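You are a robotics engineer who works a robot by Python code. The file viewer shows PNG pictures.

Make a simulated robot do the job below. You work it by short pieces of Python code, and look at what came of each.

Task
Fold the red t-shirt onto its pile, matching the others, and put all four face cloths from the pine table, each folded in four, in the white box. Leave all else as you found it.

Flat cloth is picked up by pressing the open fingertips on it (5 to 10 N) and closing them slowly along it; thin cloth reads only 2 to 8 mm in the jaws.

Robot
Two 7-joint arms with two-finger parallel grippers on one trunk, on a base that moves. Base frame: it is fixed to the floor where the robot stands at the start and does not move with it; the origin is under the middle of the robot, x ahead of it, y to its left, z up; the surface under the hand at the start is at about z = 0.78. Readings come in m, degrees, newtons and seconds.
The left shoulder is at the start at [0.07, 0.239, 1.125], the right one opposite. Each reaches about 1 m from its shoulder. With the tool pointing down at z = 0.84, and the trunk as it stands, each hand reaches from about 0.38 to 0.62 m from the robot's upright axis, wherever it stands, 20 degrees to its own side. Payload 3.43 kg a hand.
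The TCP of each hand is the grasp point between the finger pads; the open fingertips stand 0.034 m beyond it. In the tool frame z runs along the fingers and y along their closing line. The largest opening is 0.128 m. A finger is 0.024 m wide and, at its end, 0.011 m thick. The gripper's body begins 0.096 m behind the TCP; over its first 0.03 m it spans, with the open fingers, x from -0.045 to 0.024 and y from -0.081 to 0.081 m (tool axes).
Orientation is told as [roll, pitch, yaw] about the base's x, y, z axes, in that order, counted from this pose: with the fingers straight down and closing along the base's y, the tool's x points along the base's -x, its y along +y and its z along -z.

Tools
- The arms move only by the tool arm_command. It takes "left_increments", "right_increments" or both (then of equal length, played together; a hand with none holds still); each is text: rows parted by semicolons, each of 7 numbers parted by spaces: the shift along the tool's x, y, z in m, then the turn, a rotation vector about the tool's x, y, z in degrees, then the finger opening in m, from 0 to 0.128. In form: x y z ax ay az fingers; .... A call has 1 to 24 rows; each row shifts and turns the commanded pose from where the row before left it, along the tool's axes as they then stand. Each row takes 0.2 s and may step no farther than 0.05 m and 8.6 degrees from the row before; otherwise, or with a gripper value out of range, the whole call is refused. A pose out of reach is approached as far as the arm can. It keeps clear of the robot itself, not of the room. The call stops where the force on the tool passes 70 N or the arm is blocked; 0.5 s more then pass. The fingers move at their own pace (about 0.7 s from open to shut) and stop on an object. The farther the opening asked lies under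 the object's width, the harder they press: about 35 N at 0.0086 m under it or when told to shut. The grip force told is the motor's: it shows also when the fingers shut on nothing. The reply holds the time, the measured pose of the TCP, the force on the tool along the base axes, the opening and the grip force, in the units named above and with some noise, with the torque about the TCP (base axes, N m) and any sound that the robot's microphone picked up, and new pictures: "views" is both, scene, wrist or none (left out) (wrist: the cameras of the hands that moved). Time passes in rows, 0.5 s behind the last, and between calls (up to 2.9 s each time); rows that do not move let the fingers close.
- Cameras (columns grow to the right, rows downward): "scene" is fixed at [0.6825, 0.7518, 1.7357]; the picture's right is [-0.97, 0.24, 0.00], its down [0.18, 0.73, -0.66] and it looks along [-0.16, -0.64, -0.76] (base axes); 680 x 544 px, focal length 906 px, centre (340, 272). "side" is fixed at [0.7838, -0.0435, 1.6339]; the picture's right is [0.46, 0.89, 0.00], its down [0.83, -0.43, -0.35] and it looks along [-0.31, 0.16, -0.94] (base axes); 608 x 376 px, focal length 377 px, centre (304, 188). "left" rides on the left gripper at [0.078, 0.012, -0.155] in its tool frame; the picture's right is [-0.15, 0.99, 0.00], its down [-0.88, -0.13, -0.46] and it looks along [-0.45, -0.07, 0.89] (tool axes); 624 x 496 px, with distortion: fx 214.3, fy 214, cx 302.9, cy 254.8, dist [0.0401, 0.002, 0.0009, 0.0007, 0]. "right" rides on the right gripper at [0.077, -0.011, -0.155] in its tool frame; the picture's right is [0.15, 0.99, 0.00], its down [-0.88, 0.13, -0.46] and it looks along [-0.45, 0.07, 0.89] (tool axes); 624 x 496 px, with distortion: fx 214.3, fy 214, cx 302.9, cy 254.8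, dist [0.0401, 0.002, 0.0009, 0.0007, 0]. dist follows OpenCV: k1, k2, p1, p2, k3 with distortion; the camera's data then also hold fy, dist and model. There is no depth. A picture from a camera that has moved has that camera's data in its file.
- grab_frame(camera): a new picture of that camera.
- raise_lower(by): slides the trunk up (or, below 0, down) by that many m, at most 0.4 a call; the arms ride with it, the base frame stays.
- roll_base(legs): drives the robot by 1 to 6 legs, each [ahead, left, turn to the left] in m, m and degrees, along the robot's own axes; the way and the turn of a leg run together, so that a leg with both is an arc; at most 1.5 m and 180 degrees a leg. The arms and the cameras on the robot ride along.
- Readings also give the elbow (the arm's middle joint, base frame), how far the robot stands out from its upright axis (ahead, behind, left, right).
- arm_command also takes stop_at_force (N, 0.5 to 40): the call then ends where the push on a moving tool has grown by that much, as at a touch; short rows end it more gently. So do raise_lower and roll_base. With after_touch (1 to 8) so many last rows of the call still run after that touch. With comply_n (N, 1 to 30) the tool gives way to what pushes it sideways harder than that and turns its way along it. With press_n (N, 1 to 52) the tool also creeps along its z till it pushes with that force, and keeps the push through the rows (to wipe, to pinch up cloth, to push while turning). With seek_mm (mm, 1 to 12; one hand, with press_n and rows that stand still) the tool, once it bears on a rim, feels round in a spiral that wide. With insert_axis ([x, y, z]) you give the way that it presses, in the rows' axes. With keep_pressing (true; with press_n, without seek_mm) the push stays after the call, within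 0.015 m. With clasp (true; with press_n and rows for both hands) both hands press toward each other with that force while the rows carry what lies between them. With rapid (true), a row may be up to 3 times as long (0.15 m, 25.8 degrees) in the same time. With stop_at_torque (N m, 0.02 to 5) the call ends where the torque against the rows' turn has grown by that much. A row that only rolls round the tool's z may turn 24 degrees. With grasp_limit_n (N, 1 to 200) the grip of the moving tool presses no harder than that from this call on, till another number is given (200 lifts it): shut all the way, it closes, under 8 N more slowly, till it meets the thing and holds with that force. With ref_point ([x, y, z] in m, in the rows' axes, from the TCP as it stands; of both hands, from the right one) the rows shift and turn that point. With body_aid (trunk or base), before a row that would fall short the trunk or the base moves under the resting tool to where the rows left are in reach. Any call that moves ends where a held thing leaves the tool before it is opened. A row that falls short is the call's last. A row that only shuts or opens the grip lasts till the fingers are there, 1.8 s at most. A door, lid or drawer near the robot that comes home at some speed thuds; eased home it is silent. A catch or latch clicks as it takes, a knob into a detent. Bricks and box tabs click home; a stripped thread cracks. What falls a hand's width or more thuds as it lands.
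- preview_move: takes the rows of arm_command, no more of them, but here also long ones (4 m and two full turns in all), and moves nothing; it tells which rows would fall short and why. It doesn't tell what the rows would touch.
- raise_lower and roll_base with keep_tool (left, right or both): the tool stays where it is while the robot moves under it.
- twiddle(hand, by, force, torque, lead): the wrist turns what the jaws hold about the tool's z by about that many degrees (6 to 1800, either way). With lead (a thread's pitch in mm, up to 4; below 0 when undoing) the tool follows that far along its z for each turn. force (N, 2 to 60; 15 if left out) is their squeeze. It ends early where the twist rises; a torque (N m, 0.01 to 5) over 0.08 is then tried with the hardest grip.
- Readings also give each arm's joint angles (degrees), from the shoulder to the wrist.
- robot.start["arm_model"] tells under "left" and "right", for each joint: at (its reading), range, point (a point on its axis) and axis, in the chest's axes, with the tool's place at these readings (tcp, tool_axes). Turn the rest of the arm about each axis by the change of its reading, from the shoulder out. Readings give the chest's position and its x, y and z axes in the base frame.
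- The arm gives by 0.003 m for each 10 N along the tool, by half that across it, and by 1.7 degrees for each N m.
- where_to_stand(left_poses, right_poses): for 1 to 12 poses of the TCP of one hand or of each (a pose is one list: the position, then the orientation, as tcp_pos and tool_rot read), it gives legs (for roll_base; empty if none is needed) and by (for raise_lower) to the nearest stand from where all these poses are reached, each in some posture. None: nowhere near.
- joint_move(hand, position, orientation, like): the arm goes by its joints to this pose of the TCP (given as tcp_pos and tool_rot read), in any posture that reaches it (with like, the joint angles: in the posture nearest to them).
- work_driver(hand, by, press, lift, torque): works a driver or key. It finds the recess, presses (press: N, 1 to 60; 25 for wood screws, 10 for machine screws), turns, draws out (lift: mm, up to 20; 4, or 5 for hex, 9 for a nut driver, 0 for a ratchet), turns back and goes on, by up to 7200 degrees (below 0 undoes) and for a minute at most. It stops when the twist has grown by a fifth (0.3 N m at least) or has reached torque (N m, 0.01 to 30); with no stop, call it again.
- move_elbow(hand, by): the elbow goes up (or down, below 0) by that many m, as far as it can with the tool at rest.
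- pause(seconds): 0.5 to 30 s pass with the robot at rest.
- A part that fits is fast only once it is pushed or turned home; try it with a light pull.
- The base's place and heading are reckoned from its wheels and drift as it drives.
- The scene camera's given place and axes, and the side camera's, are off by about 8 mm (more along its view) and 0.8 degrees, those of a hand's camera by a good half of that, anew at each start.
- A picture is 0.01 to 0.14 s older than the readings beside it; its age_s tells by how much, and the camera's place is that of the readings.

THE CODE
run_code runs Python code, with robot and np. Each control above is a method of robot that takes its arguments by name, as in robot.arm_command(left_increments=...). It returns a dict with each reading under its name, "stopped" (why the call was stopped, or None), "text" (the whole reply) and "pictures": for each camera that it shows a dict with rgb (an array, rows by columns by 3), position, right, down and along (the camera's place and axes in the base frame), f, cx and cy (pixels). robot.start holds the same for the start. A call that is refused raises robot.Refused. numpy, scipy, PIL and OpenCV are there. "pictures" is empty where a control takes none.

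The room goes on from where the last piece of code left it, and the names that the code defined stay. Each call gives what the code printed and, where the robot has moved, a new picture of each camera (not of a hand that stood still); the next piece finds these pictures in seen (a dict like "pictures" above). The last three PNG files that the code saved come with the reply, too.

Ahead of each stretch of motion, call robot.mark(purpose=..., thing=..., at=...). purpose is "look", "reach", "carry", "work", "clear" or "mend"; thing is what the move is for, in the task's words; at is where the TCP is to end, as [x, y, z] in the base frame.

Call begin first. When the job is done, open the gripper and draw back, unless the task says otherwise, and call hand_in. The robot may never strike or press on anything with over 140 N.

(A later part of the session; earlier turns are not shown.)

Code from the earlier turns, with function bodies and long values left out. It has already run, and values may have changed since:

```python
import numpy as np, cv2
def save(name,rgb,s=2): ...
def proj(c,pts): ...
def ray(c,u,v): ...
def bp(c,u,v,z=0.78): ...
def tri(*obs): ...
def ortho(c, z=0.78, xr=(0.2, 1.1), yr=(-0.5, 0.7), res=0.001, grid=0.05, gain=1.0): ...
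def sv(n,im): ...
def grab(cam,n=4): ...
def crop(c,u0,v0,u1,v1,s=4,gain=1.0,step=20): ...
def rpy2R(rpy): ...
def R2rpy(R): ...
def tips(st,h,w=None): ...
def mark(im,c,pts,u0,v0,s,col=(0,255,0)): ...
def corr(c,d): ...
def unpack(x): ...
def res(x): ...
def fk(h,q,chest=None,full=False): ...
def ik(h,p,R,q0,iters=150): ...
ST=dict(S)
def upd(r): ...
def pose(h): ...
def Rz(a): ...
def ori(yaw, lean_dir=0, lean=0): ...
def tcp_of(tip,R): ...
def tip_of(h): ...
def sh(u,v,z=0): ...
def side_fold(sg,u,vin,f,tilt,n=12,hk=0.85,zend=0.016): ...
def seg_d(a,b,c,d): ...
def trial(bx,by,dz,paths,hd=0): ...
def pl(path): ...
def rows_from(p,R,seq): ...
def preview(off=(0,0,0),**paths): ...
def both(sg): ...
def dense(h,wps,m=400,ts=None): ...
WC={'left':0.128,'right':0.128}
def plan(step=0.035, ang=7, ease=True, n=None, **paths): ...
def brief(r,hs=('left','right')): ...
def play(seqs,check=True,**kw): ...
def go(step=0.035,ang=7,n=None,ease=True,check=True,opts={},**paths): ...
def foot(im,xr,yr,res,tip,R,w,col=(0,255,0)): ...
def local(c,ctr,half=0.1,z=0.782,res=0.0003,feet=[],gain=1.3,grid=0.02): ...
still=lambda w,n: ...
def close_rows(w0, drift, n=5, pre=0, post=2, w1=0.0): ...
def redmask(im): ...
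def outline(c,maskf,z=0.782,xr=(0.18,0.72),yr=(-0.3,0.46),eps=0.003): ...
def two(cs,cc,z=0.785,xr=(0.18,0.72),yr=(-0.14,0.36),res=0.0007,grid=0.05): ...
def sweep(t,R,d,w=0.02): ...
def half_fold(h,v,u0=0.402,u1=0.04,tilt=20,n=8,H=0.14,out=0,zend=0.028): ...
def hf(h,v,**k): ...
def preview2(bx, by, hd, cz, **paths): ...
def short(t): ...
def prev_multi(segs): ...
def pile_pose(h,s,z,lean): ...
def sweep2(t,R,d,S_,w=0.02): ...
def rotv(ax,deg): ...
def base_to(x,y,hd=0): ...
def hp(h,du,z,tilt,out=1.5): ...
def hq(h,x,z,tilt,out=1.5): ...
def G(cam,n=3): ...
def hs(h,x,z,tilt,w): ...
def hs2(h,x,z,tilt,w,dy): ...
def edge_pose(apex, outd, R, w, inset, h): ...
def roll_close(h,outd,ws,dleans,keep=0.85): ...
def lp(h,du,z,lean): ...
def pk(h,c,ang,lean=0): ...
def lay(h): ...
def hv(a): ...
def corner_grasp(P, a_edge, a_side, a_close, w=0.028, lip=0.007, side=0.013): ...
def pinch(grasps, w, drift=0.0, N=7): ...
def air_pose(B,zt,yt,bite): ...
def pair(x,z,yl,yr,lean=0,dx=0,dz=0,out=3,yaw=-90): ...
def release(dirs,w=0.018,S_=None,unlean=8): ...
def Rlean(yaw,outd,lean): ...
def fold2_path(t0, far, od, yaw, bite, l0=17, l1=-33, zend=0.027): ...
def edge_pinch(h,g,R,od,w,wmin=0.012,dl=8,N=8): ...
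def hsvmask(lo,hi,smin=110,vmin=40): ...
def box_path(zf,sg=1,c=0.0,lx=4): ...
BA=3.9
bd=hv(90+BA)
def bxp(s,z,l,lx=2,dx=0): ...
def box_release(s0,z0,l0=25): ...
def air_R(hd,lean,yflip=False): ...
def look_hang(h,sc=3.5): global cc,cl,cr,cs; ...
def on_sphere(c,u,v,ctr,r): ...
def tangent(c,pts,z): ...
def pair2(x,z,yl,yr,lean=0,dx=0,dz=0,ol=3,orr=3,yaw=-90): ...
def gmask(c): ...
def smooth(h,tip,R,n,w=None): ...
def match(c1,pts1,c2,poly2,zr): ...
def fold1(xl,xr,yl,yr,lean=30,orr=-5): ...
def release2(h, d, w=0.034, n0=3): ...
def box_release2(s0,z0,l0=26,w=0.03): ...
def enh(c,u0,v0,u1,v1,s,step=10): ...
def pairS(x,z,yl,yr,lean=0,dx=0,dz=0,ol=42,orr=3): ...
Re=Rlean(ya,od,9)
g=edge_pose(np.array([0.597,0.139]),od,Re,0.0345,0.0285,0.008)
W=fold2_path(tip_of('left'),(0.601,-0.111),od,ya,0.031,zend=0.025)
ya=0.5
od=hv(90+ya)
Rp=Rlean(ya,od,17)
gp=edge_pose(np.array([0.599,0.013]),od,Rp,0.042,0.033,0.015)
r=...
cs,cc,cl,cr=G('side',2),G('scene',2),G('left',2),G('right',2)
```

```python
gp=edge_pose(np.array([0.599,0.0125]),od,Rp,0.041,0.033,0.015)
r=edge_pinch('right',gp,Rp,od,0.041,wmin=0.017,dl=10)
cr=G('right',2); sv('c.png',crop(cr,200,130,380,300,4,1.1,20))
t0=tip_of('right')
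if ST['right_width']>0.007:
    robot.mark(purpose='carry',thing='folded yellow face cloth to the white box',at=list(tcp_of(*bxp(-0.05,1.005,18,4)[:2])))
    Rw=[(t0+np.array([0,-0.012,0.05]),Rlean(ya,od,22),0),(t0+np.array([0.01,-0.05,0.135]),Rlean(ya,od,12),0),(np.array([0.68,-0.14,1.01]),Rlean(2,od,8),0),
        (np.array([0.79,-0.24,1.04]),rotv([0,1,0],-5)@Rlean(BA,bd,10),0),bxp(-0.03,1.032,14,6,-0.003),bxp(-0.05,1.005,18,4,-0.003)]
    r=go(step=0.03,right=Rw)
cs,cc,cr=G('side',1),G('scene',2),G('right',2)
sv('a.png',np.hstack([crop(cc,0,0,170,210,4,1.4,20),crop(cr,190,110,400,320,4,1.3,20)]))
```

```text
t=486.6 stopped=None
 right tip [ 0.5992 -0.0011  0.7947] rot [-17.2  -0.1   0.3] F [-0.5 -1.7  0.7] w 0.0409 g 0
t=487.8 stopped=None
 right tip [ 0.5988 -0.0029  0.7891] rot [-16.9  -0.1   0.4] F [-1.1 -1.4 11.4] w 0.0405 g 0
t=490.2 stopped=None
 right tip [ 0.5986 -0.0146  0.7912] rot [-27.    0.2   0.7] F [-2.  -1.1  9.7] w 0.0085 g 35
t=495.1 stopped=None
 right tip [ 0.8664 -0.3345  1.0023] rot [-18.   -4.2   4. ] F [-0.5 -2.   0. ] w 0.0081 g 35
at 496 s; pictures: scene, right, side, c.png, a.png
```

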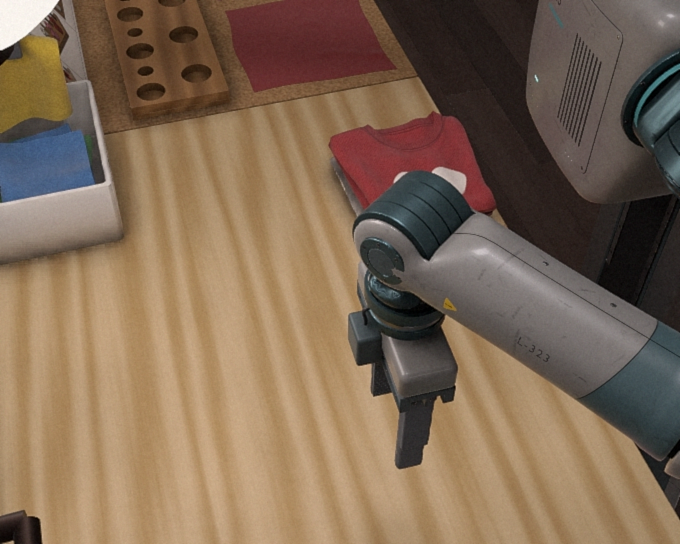

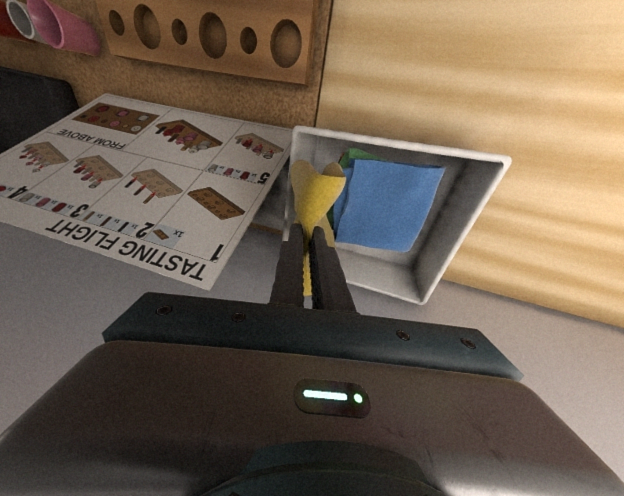

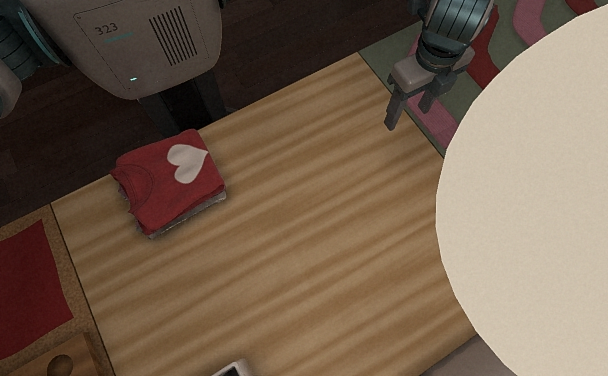

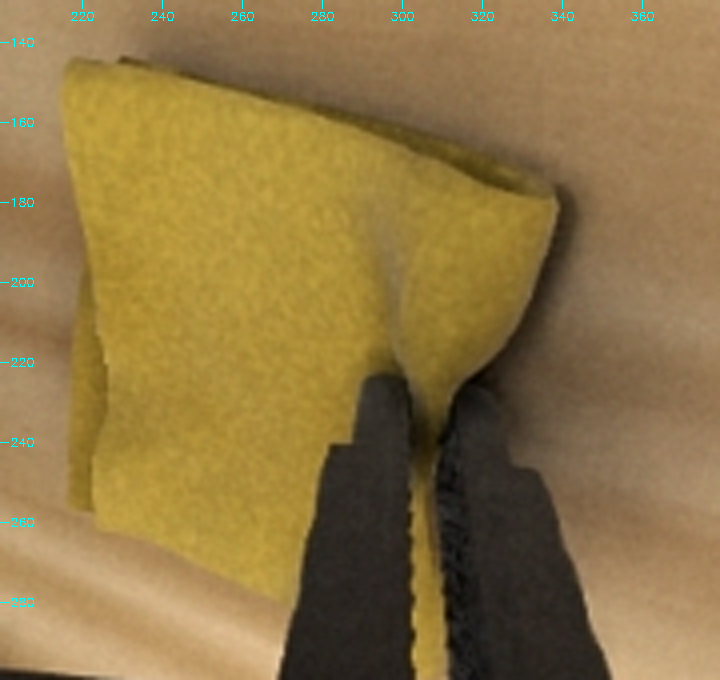

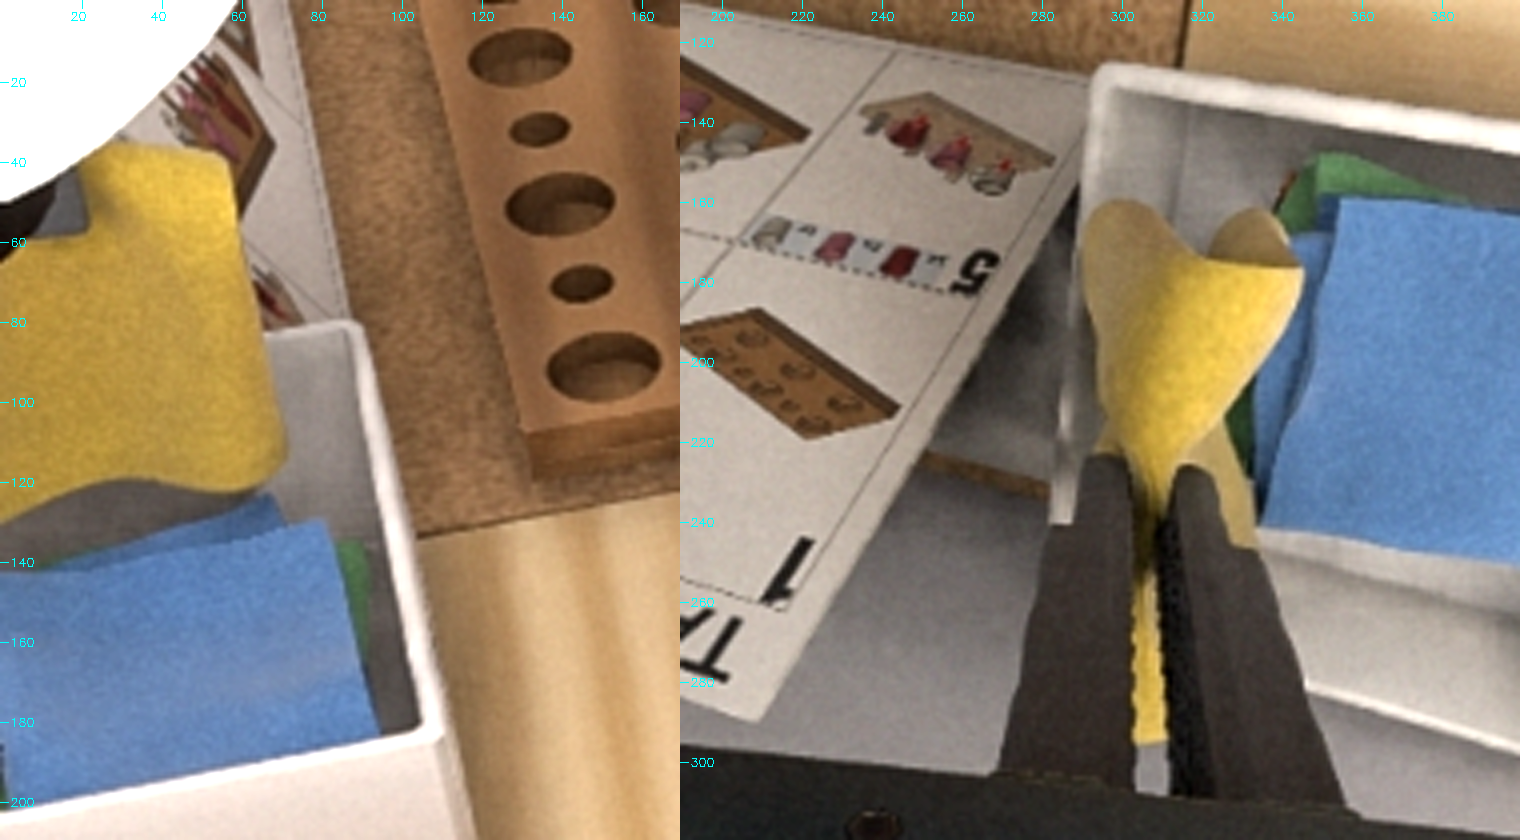

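```python
W=[bxp(-0.059,0.984,20,3,-0.003),bxp(-0.046,0.969,22,2,-0.003),bxp(-0.020,0.948,23,2,-0.003),bxp(0.009,0.921,24,2,-0.003),bxp(0.033,0.895,25,2,-0.003),bxp(0.046,0.878,27,2,-0.003)]
r=go(step=0.016,right=W)
cr=G('right',2); sv('c.png',crop(cr,170,110,400,320,4,1.3,20))
E=[(-0.003,0.002,27),(-0.005,0.004,27),(-0.003,0.006,27),(0.004,0.009,26),(0.014,0.015,23),(0.024,0.030,19),(0.029,0.05,15),(0.03,0.066,12)]
sq=[]
for a,b,l in E:
    t,R,_=bxp(0.046+a,0.878+b,l,2,-0.003); sq.append((tcp_of(t,R),R,0.032))
if abs(ST['right_force'][2])<4:
    robot.mark(purpose='clear',thing='yellow face cloth',at=list(sq[-1][0]))
    r=play({'right':sq})
cs,cc,cr=G('side',1),G('scene',5),G('right',5)
sv('a.png',np.hstack([crop(cc,0,60,170,270,4,1.4,20),crop(cr,170,80,380,290,4,1.3,20)]))
sv('b.png',np.hstack([ortho(cr,0.88,(0.76,0.97),(-0.43,-0.17),0.0003,0.02,1.3),ortho(cc,0.88,(0.76,0.97),(-0.43,-0.17),0.0003,0.02,1.4)]))
```

```text
t=499.7 stopped=None
 right tip [ 0.8601 -0.2378  0.8777] rot [-27.4  -2.    3.9] F [-0.6 -3.5  0. ] w 0.0081 g 35
t=501.8 stopped=None
 right tip [ 0.8579 -0.2072  0.9436] rot [-12.3  -2.    3.8] F [-0.4 -1.4  0. ] w 0.0321 g 0
at 502 s; pictures: scene, right, side, c.png, a.png, b.png
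```

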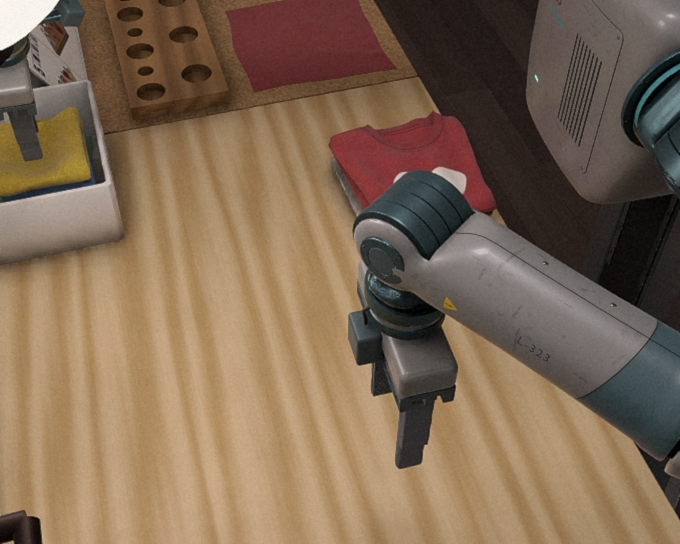

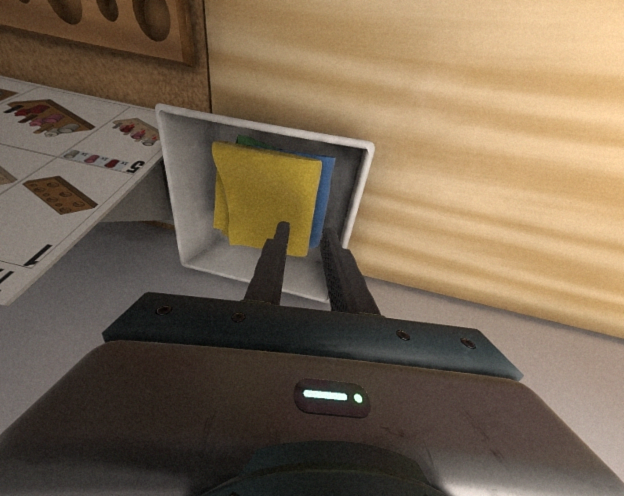

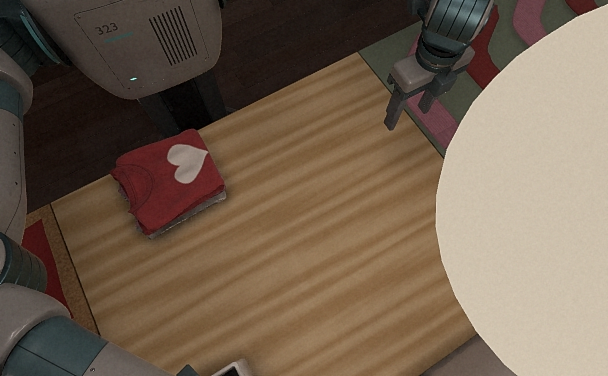

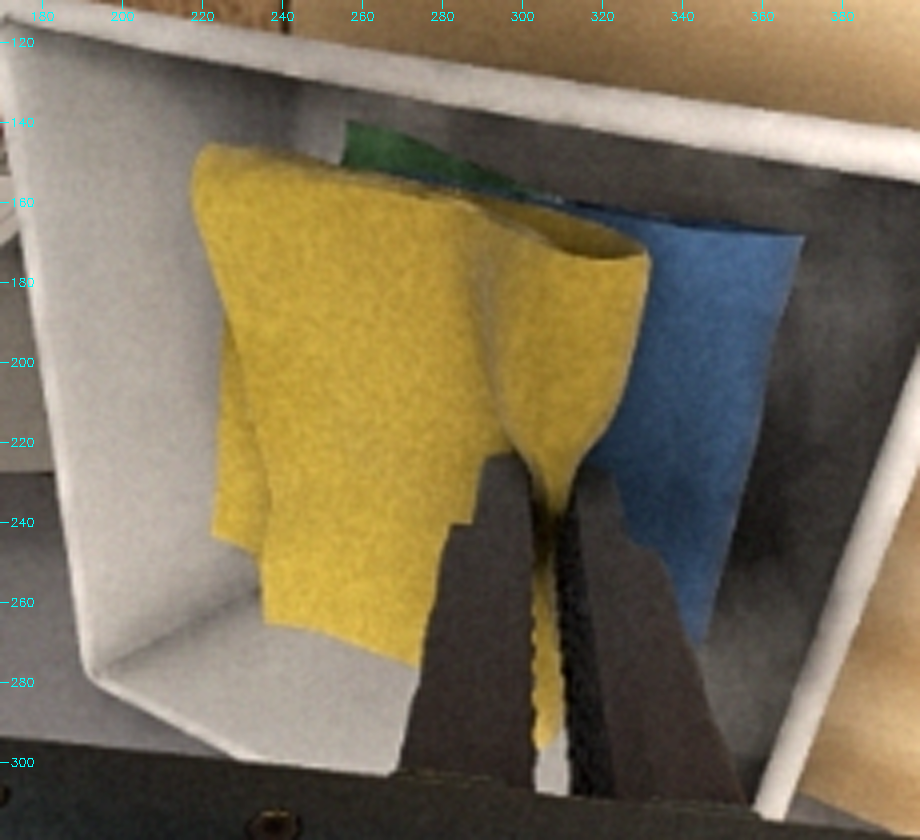

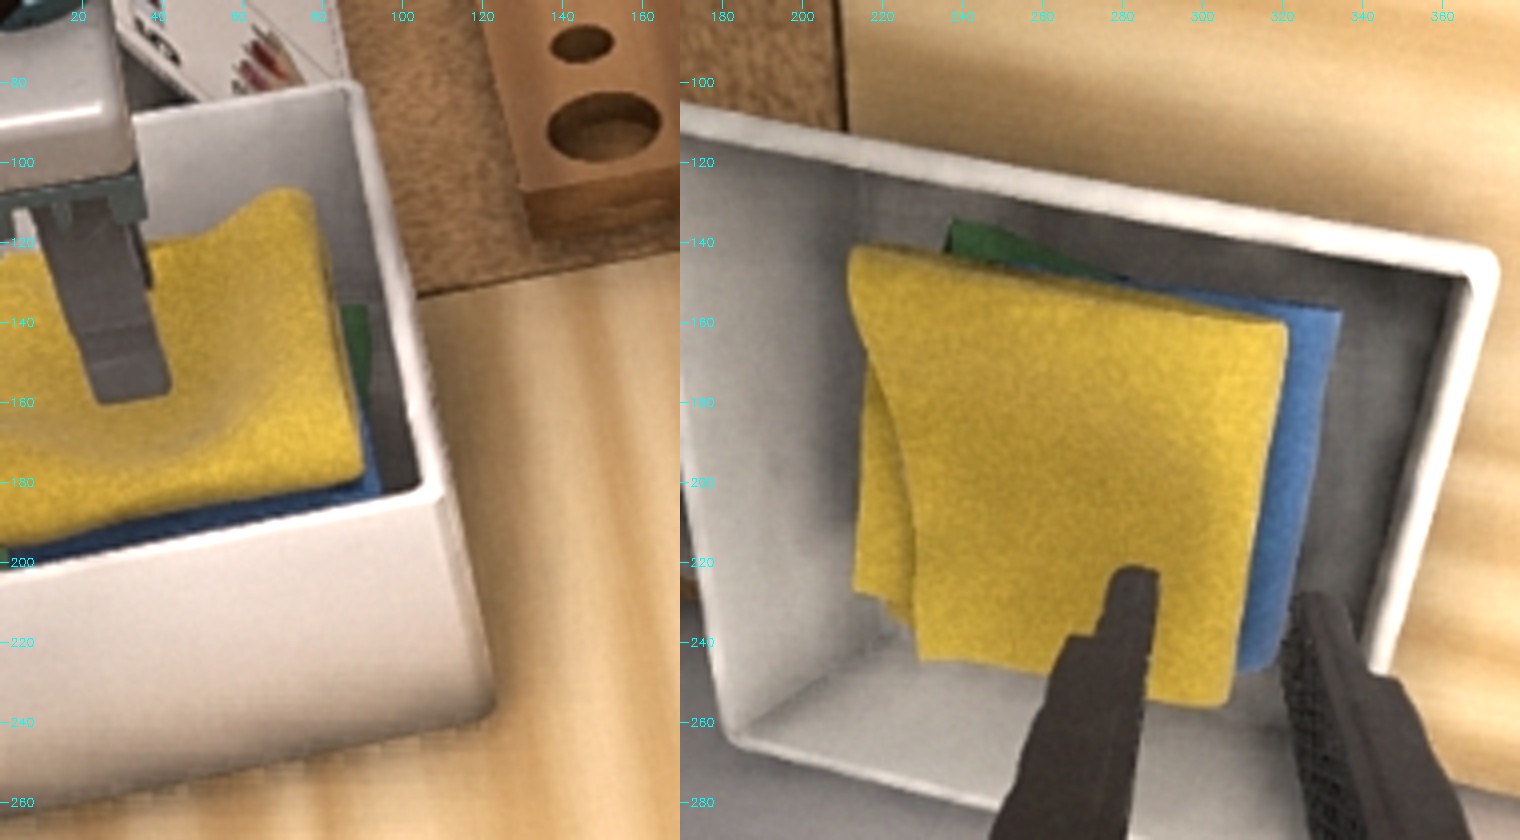

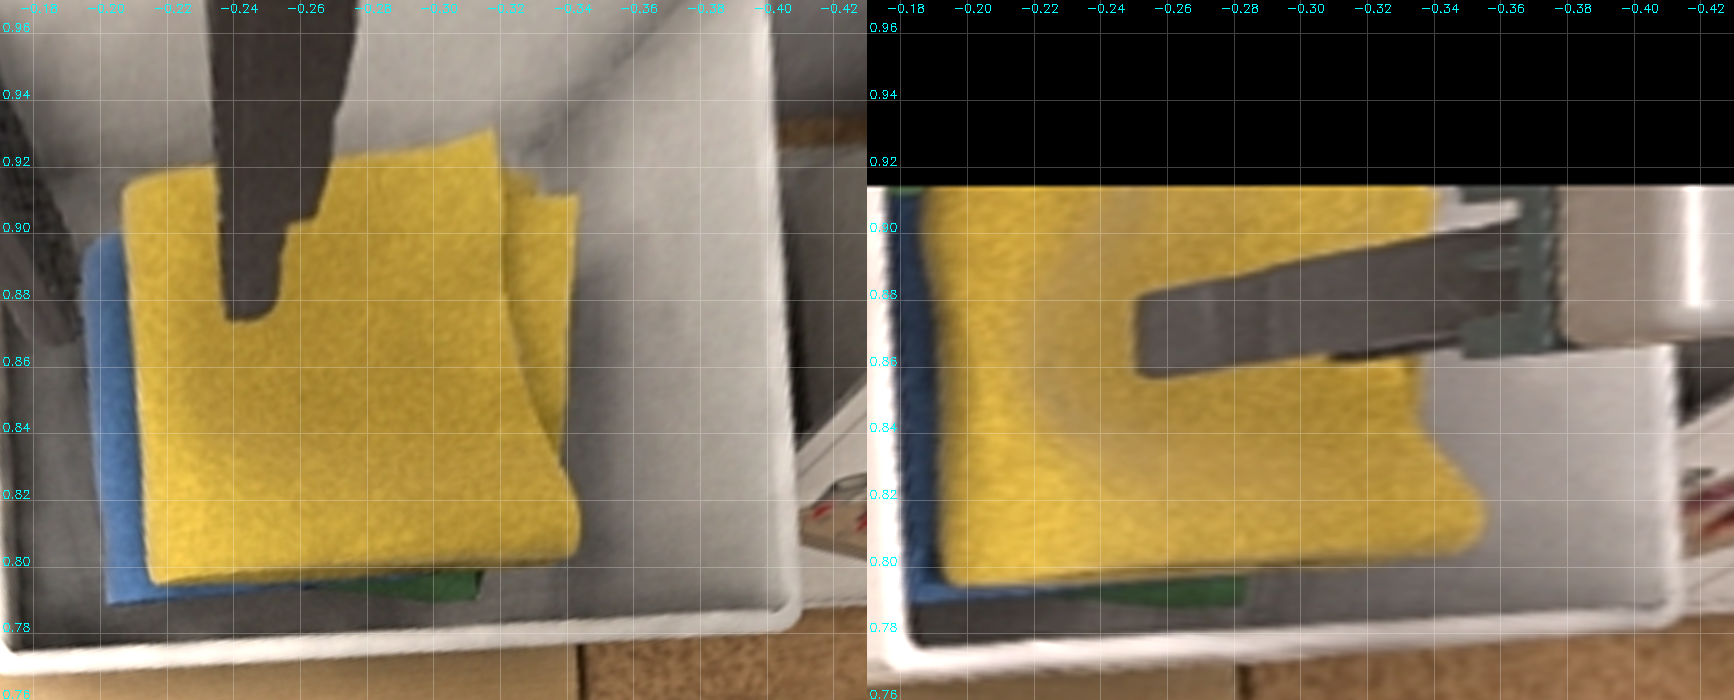

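```python
print(tri((cr,212.5,146),(cc,73,107)),tri((cr,320,160),(cc,90,178)))
pc=np.array([0.861,-0.298,0.0]); Rt=ori(-86,180,2)
robot.mark(purpose='work',thing='stack of folded face cloths, pat it down',at=list(tcp_of(pc+[0,0,0.845],Rt)))
WC['right']=0.032
r=go(step=0.03,ang=8,right=[(np.array([0.859,-0.25,0.95]),ori(-45,120,5),0.06),(pc+[0,0,0.935],ori(-78,180,2),0.083),(pc+[0,0,0.912],Rt,0.086)])
sq=[(tcp_of(pc+[0,0,z],Rt),Rt,0.086) for z in np.linspace(0.907,0.828,15)]
r=play({'right':sq},stop_at_force=14)
upd(robot.pause(seconds=1.5)); print(ST['right_force'],tip_of('right'))
cr=G('right',2); sv('c.png',crop(cr,200,110,410,320,4,1.3,20))
robot.mark(purpose='clear',thing='stack of folded face cloths',at=list(tcp_of(pc+[-0.012,0.012,0.955],Rt)))
r=go(step=0.022,right=[(pc+[0,0,0.915],Rt,0.086),(pc+[-0.012,0.012,0.958],Rt,0.086)])
cc,cr=G('scene',6),G('right',6)
sv('a.png',np.hstack([crop(cr,230,130,380,280,6,1.3,10),crop(cc,0,100,100,200,9,1.4,10)]))
sv('b.png',np.hstack([ortho(cr,0.88,(0.76,0.97),(-0.43,-0.17),0.0003,0.02,1.3),ortho(cc,0.88,(0.76,0.97),(-0.43,-0.17),0.0003,0.02,1.4)]))
```

```text
(array([ 0.8071, -0.3334,  0.895 ]), [0.0006348759630016906, 0.0006348759630017262]) (array([ 0.7975, -0.2198,  0.8576]), [0.00072350110627057, 0.0007235011062703854])
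t=504.9 stopped=None
 right tip [ 0.8611 -0.2982  0.9125] rot [  1.8   0.  -85.9] F [0.3 0.2 0.3] w 0.0861 g 0
t=509.0 stopped=stopped in row 15 (right hand): the force on the tool changed by as much as was asked; the commanded pose now lies on the row's line, as far along as the tool got
 right tip [ 0.8617 -0.2994  0.8437] rot [  2.2  -0.6 -86.2] F [-0.6 -1.5  9. ] w 0.0859 g 0
[0.7, -2.5, 9.0] [ 0.8614 -0.2991  0.8436]
t=512.4 stopped=None
 right tip [ 0.8491 -0.2859  0.9537] rot [  2.1   0.2 -85.8] F [ 0.7 -0.1 -0.2] w 0.0861 g 0
at 512 s; pictures: scene, right, side, c.png, a.png, b.png
```

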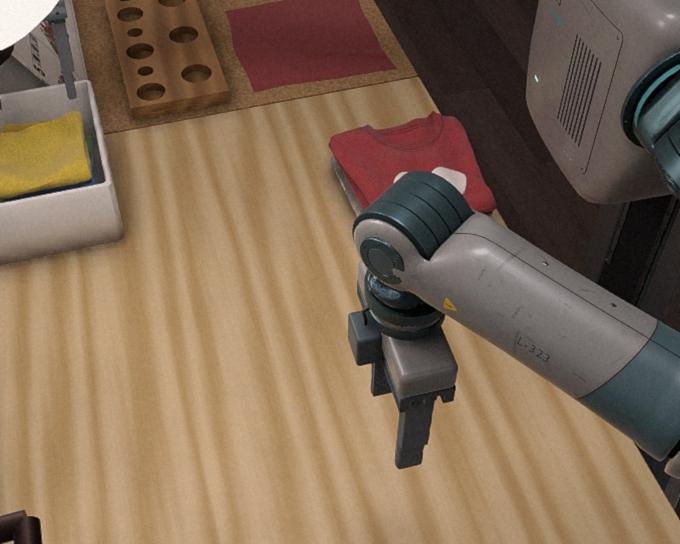

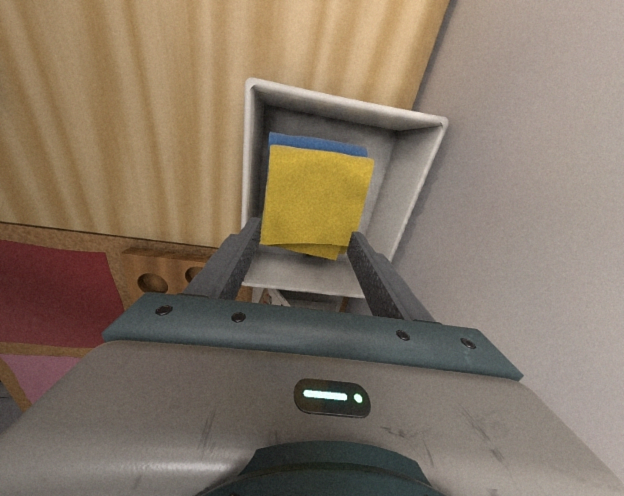

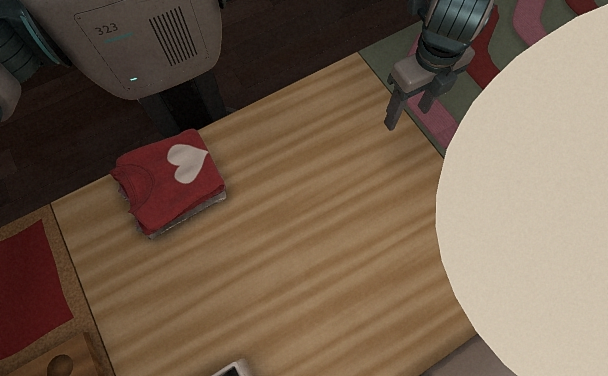

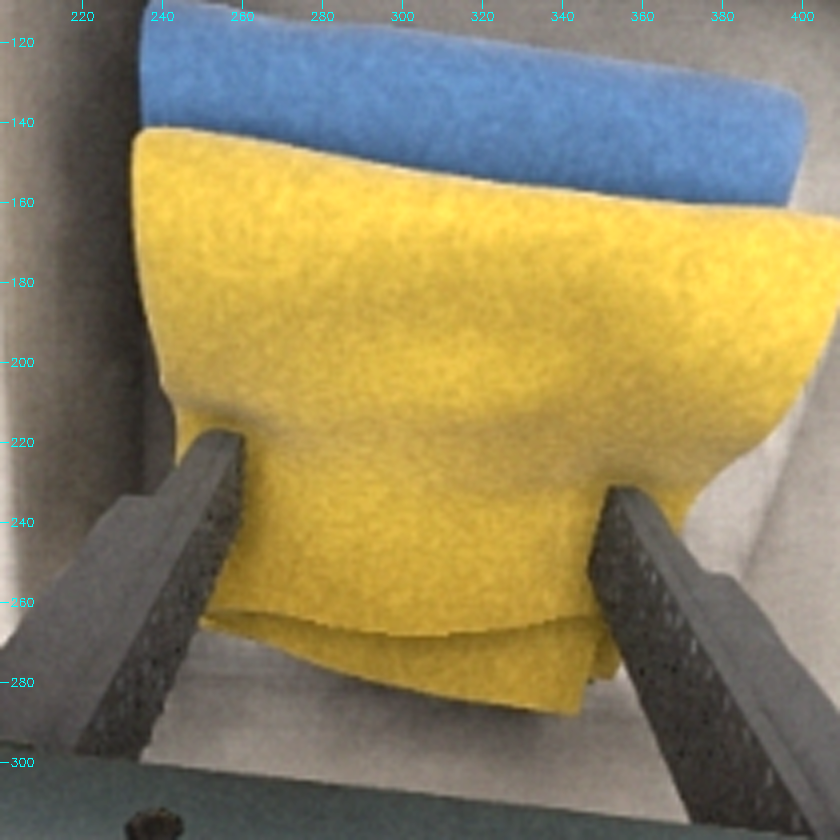

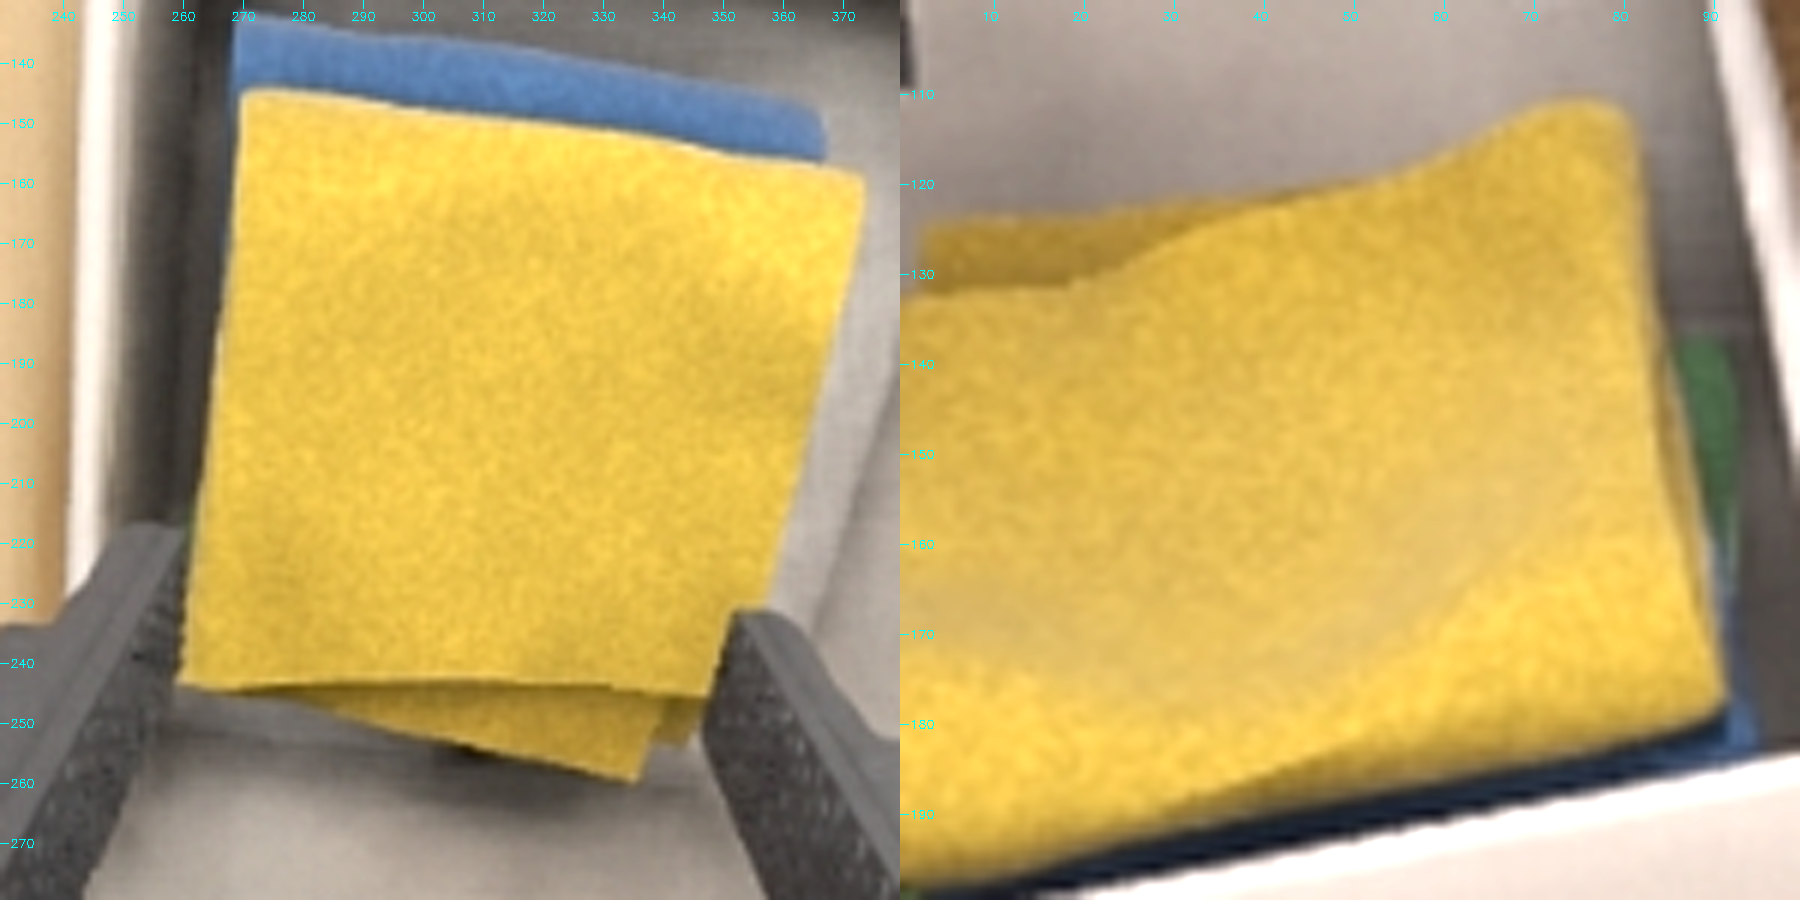

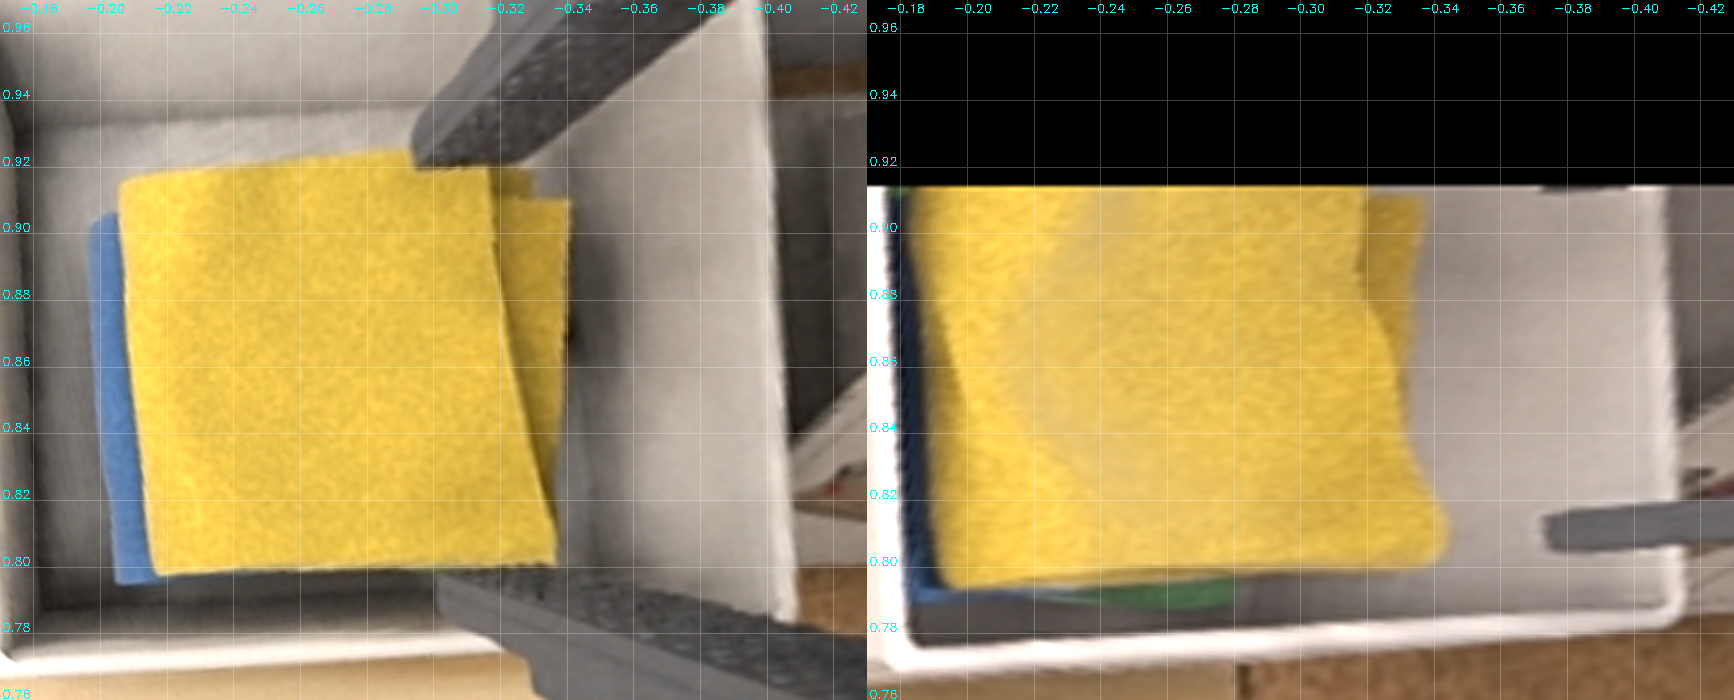

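```python
print(tri((cr,336,259.5),(cc,2,124.5)),tri((cr,260,243),(cc,80,113)))
robot.mark(purpose='clear',thing='white box',at=list(tcp_of(np.array([0.55,-0.33,0.98]),ori(-86))))
r=go(step=0.035,right=[(np.array([0.74,-0.30,0.972]),Rt,0.086),(np.array([0.55,-0.33,0.98]),ori(-86),0.086)])
cs,cc,cl,cr=G('side',4),G('scene',4),G('left',3),G('right',3)
p0=robot.start['pictures']
sv('a.png',np.vstack([np.hstack([p0['scene']['rgb'],cc['rgb']]),np.pad(np.hstack([p0['side']['rgb'],cs['rgb']]),((0,0),(0,144),(0,0)))]))
sv('b.png',np.hstack([ortho(cs,0.84,(0.22,0.50),(-0.32,0.0),0.0004,0.02,1.8),ortho(cr,0.84,(0.22,0.50),(-0.32,0.0),0.0004,0.02,1.2)]))
```

```text
(array([ 0.9121, -0.3422,  0.876 ]), [1.5099063718397595e-05, 1.5099063718360697e-05]) (array([ 0.8013, -0.3358,  0.8805]), [0.0005850878171597179, 0.0005850878171597362])
t=515.6 stopped=None
 right tip [ 0.5495 -0.3302  0.9811] rot [ -0.3   0.3 -86.2] F [0.4 0.1 0.2] w 0.0861 g 0
at 516 s; pictures: scene, right, side, a.png, b.png
```

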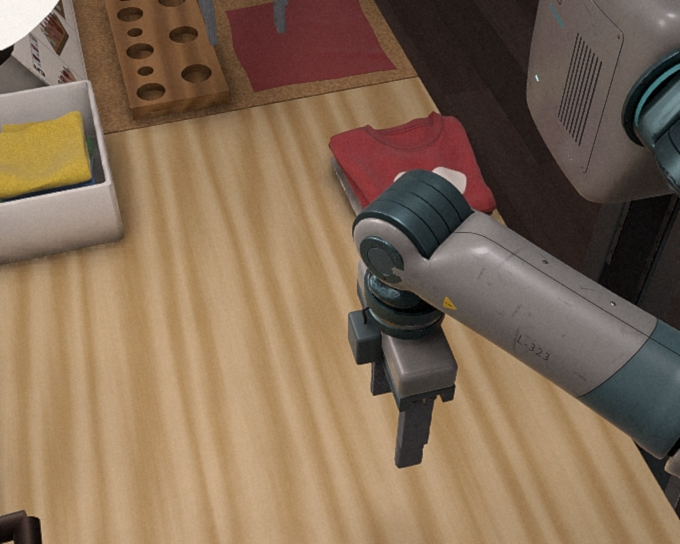

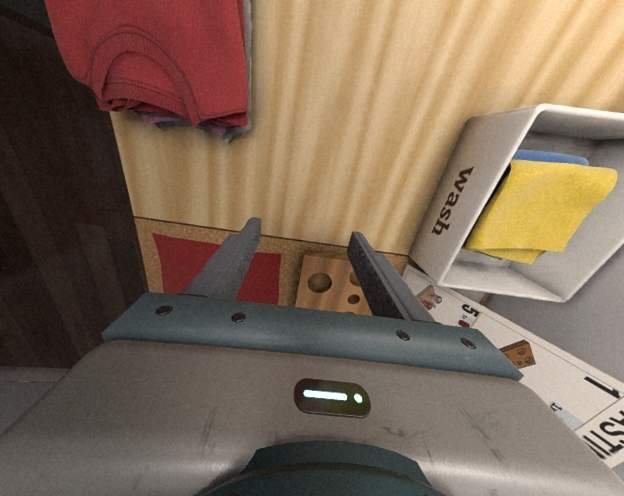

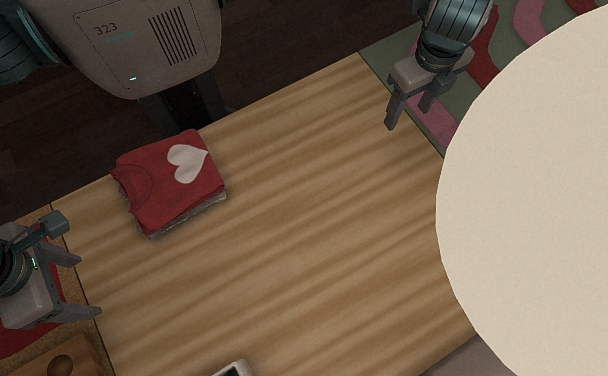

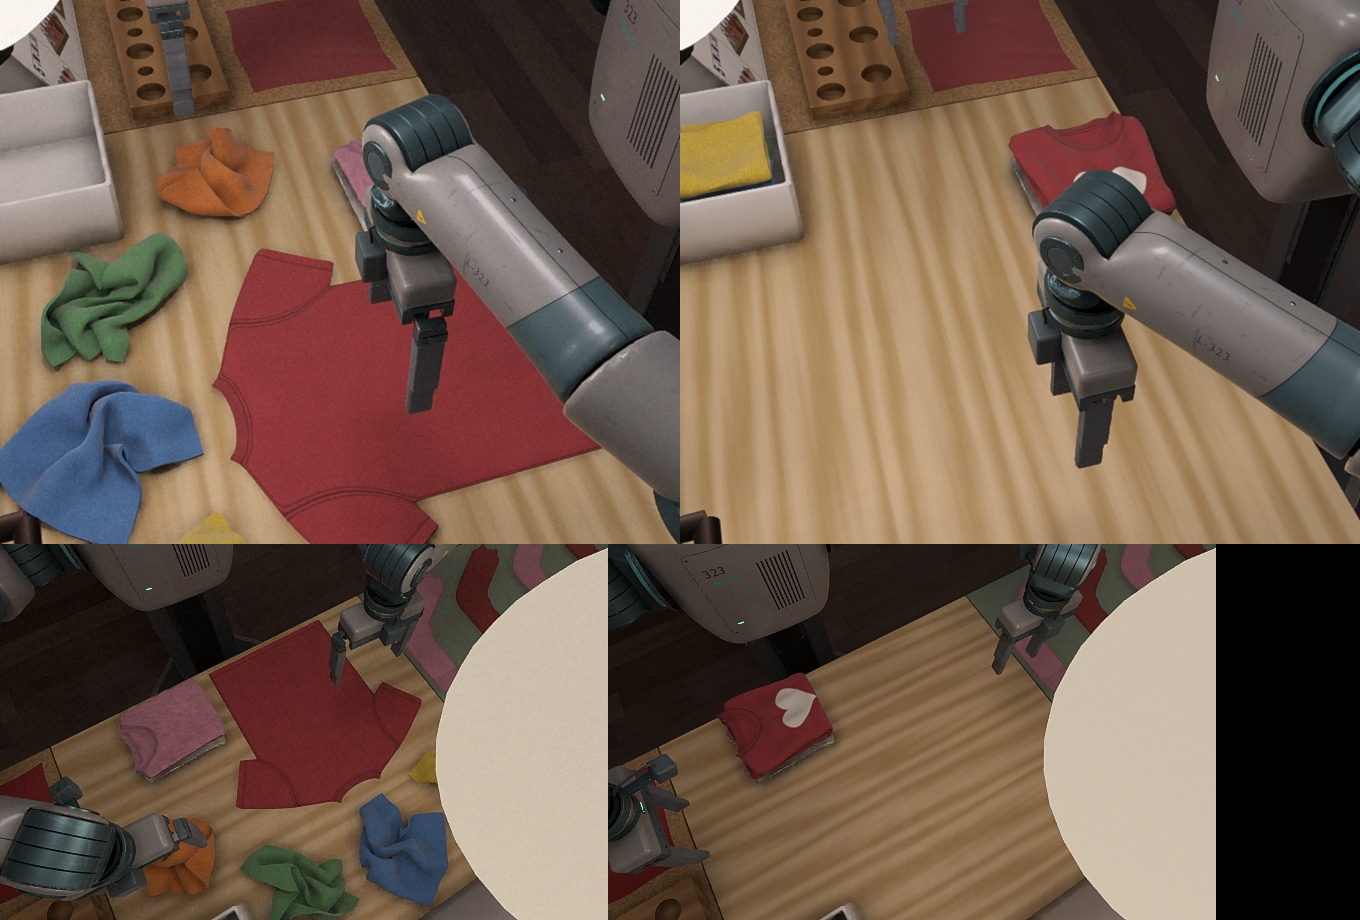

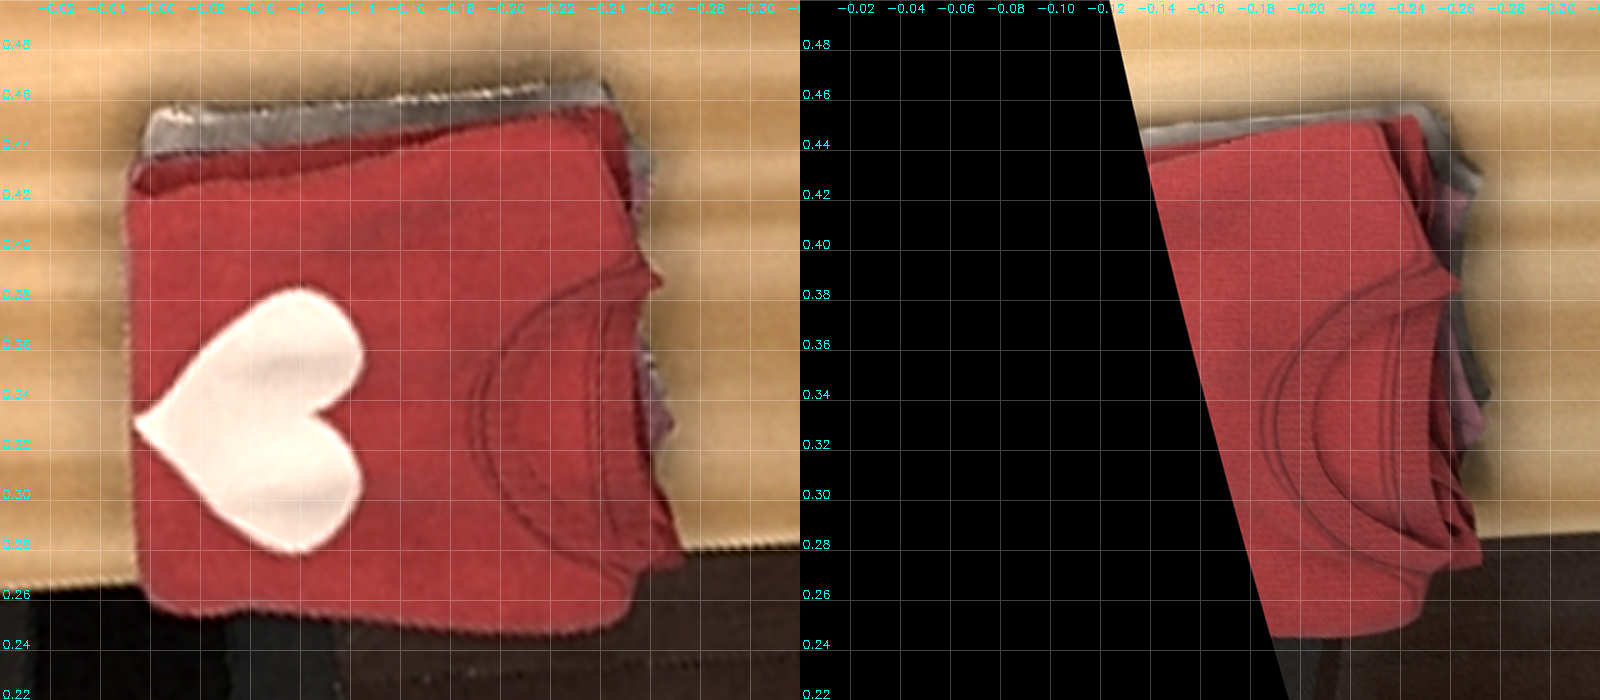

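Request:
hand_in()

```text
Handed in.
```

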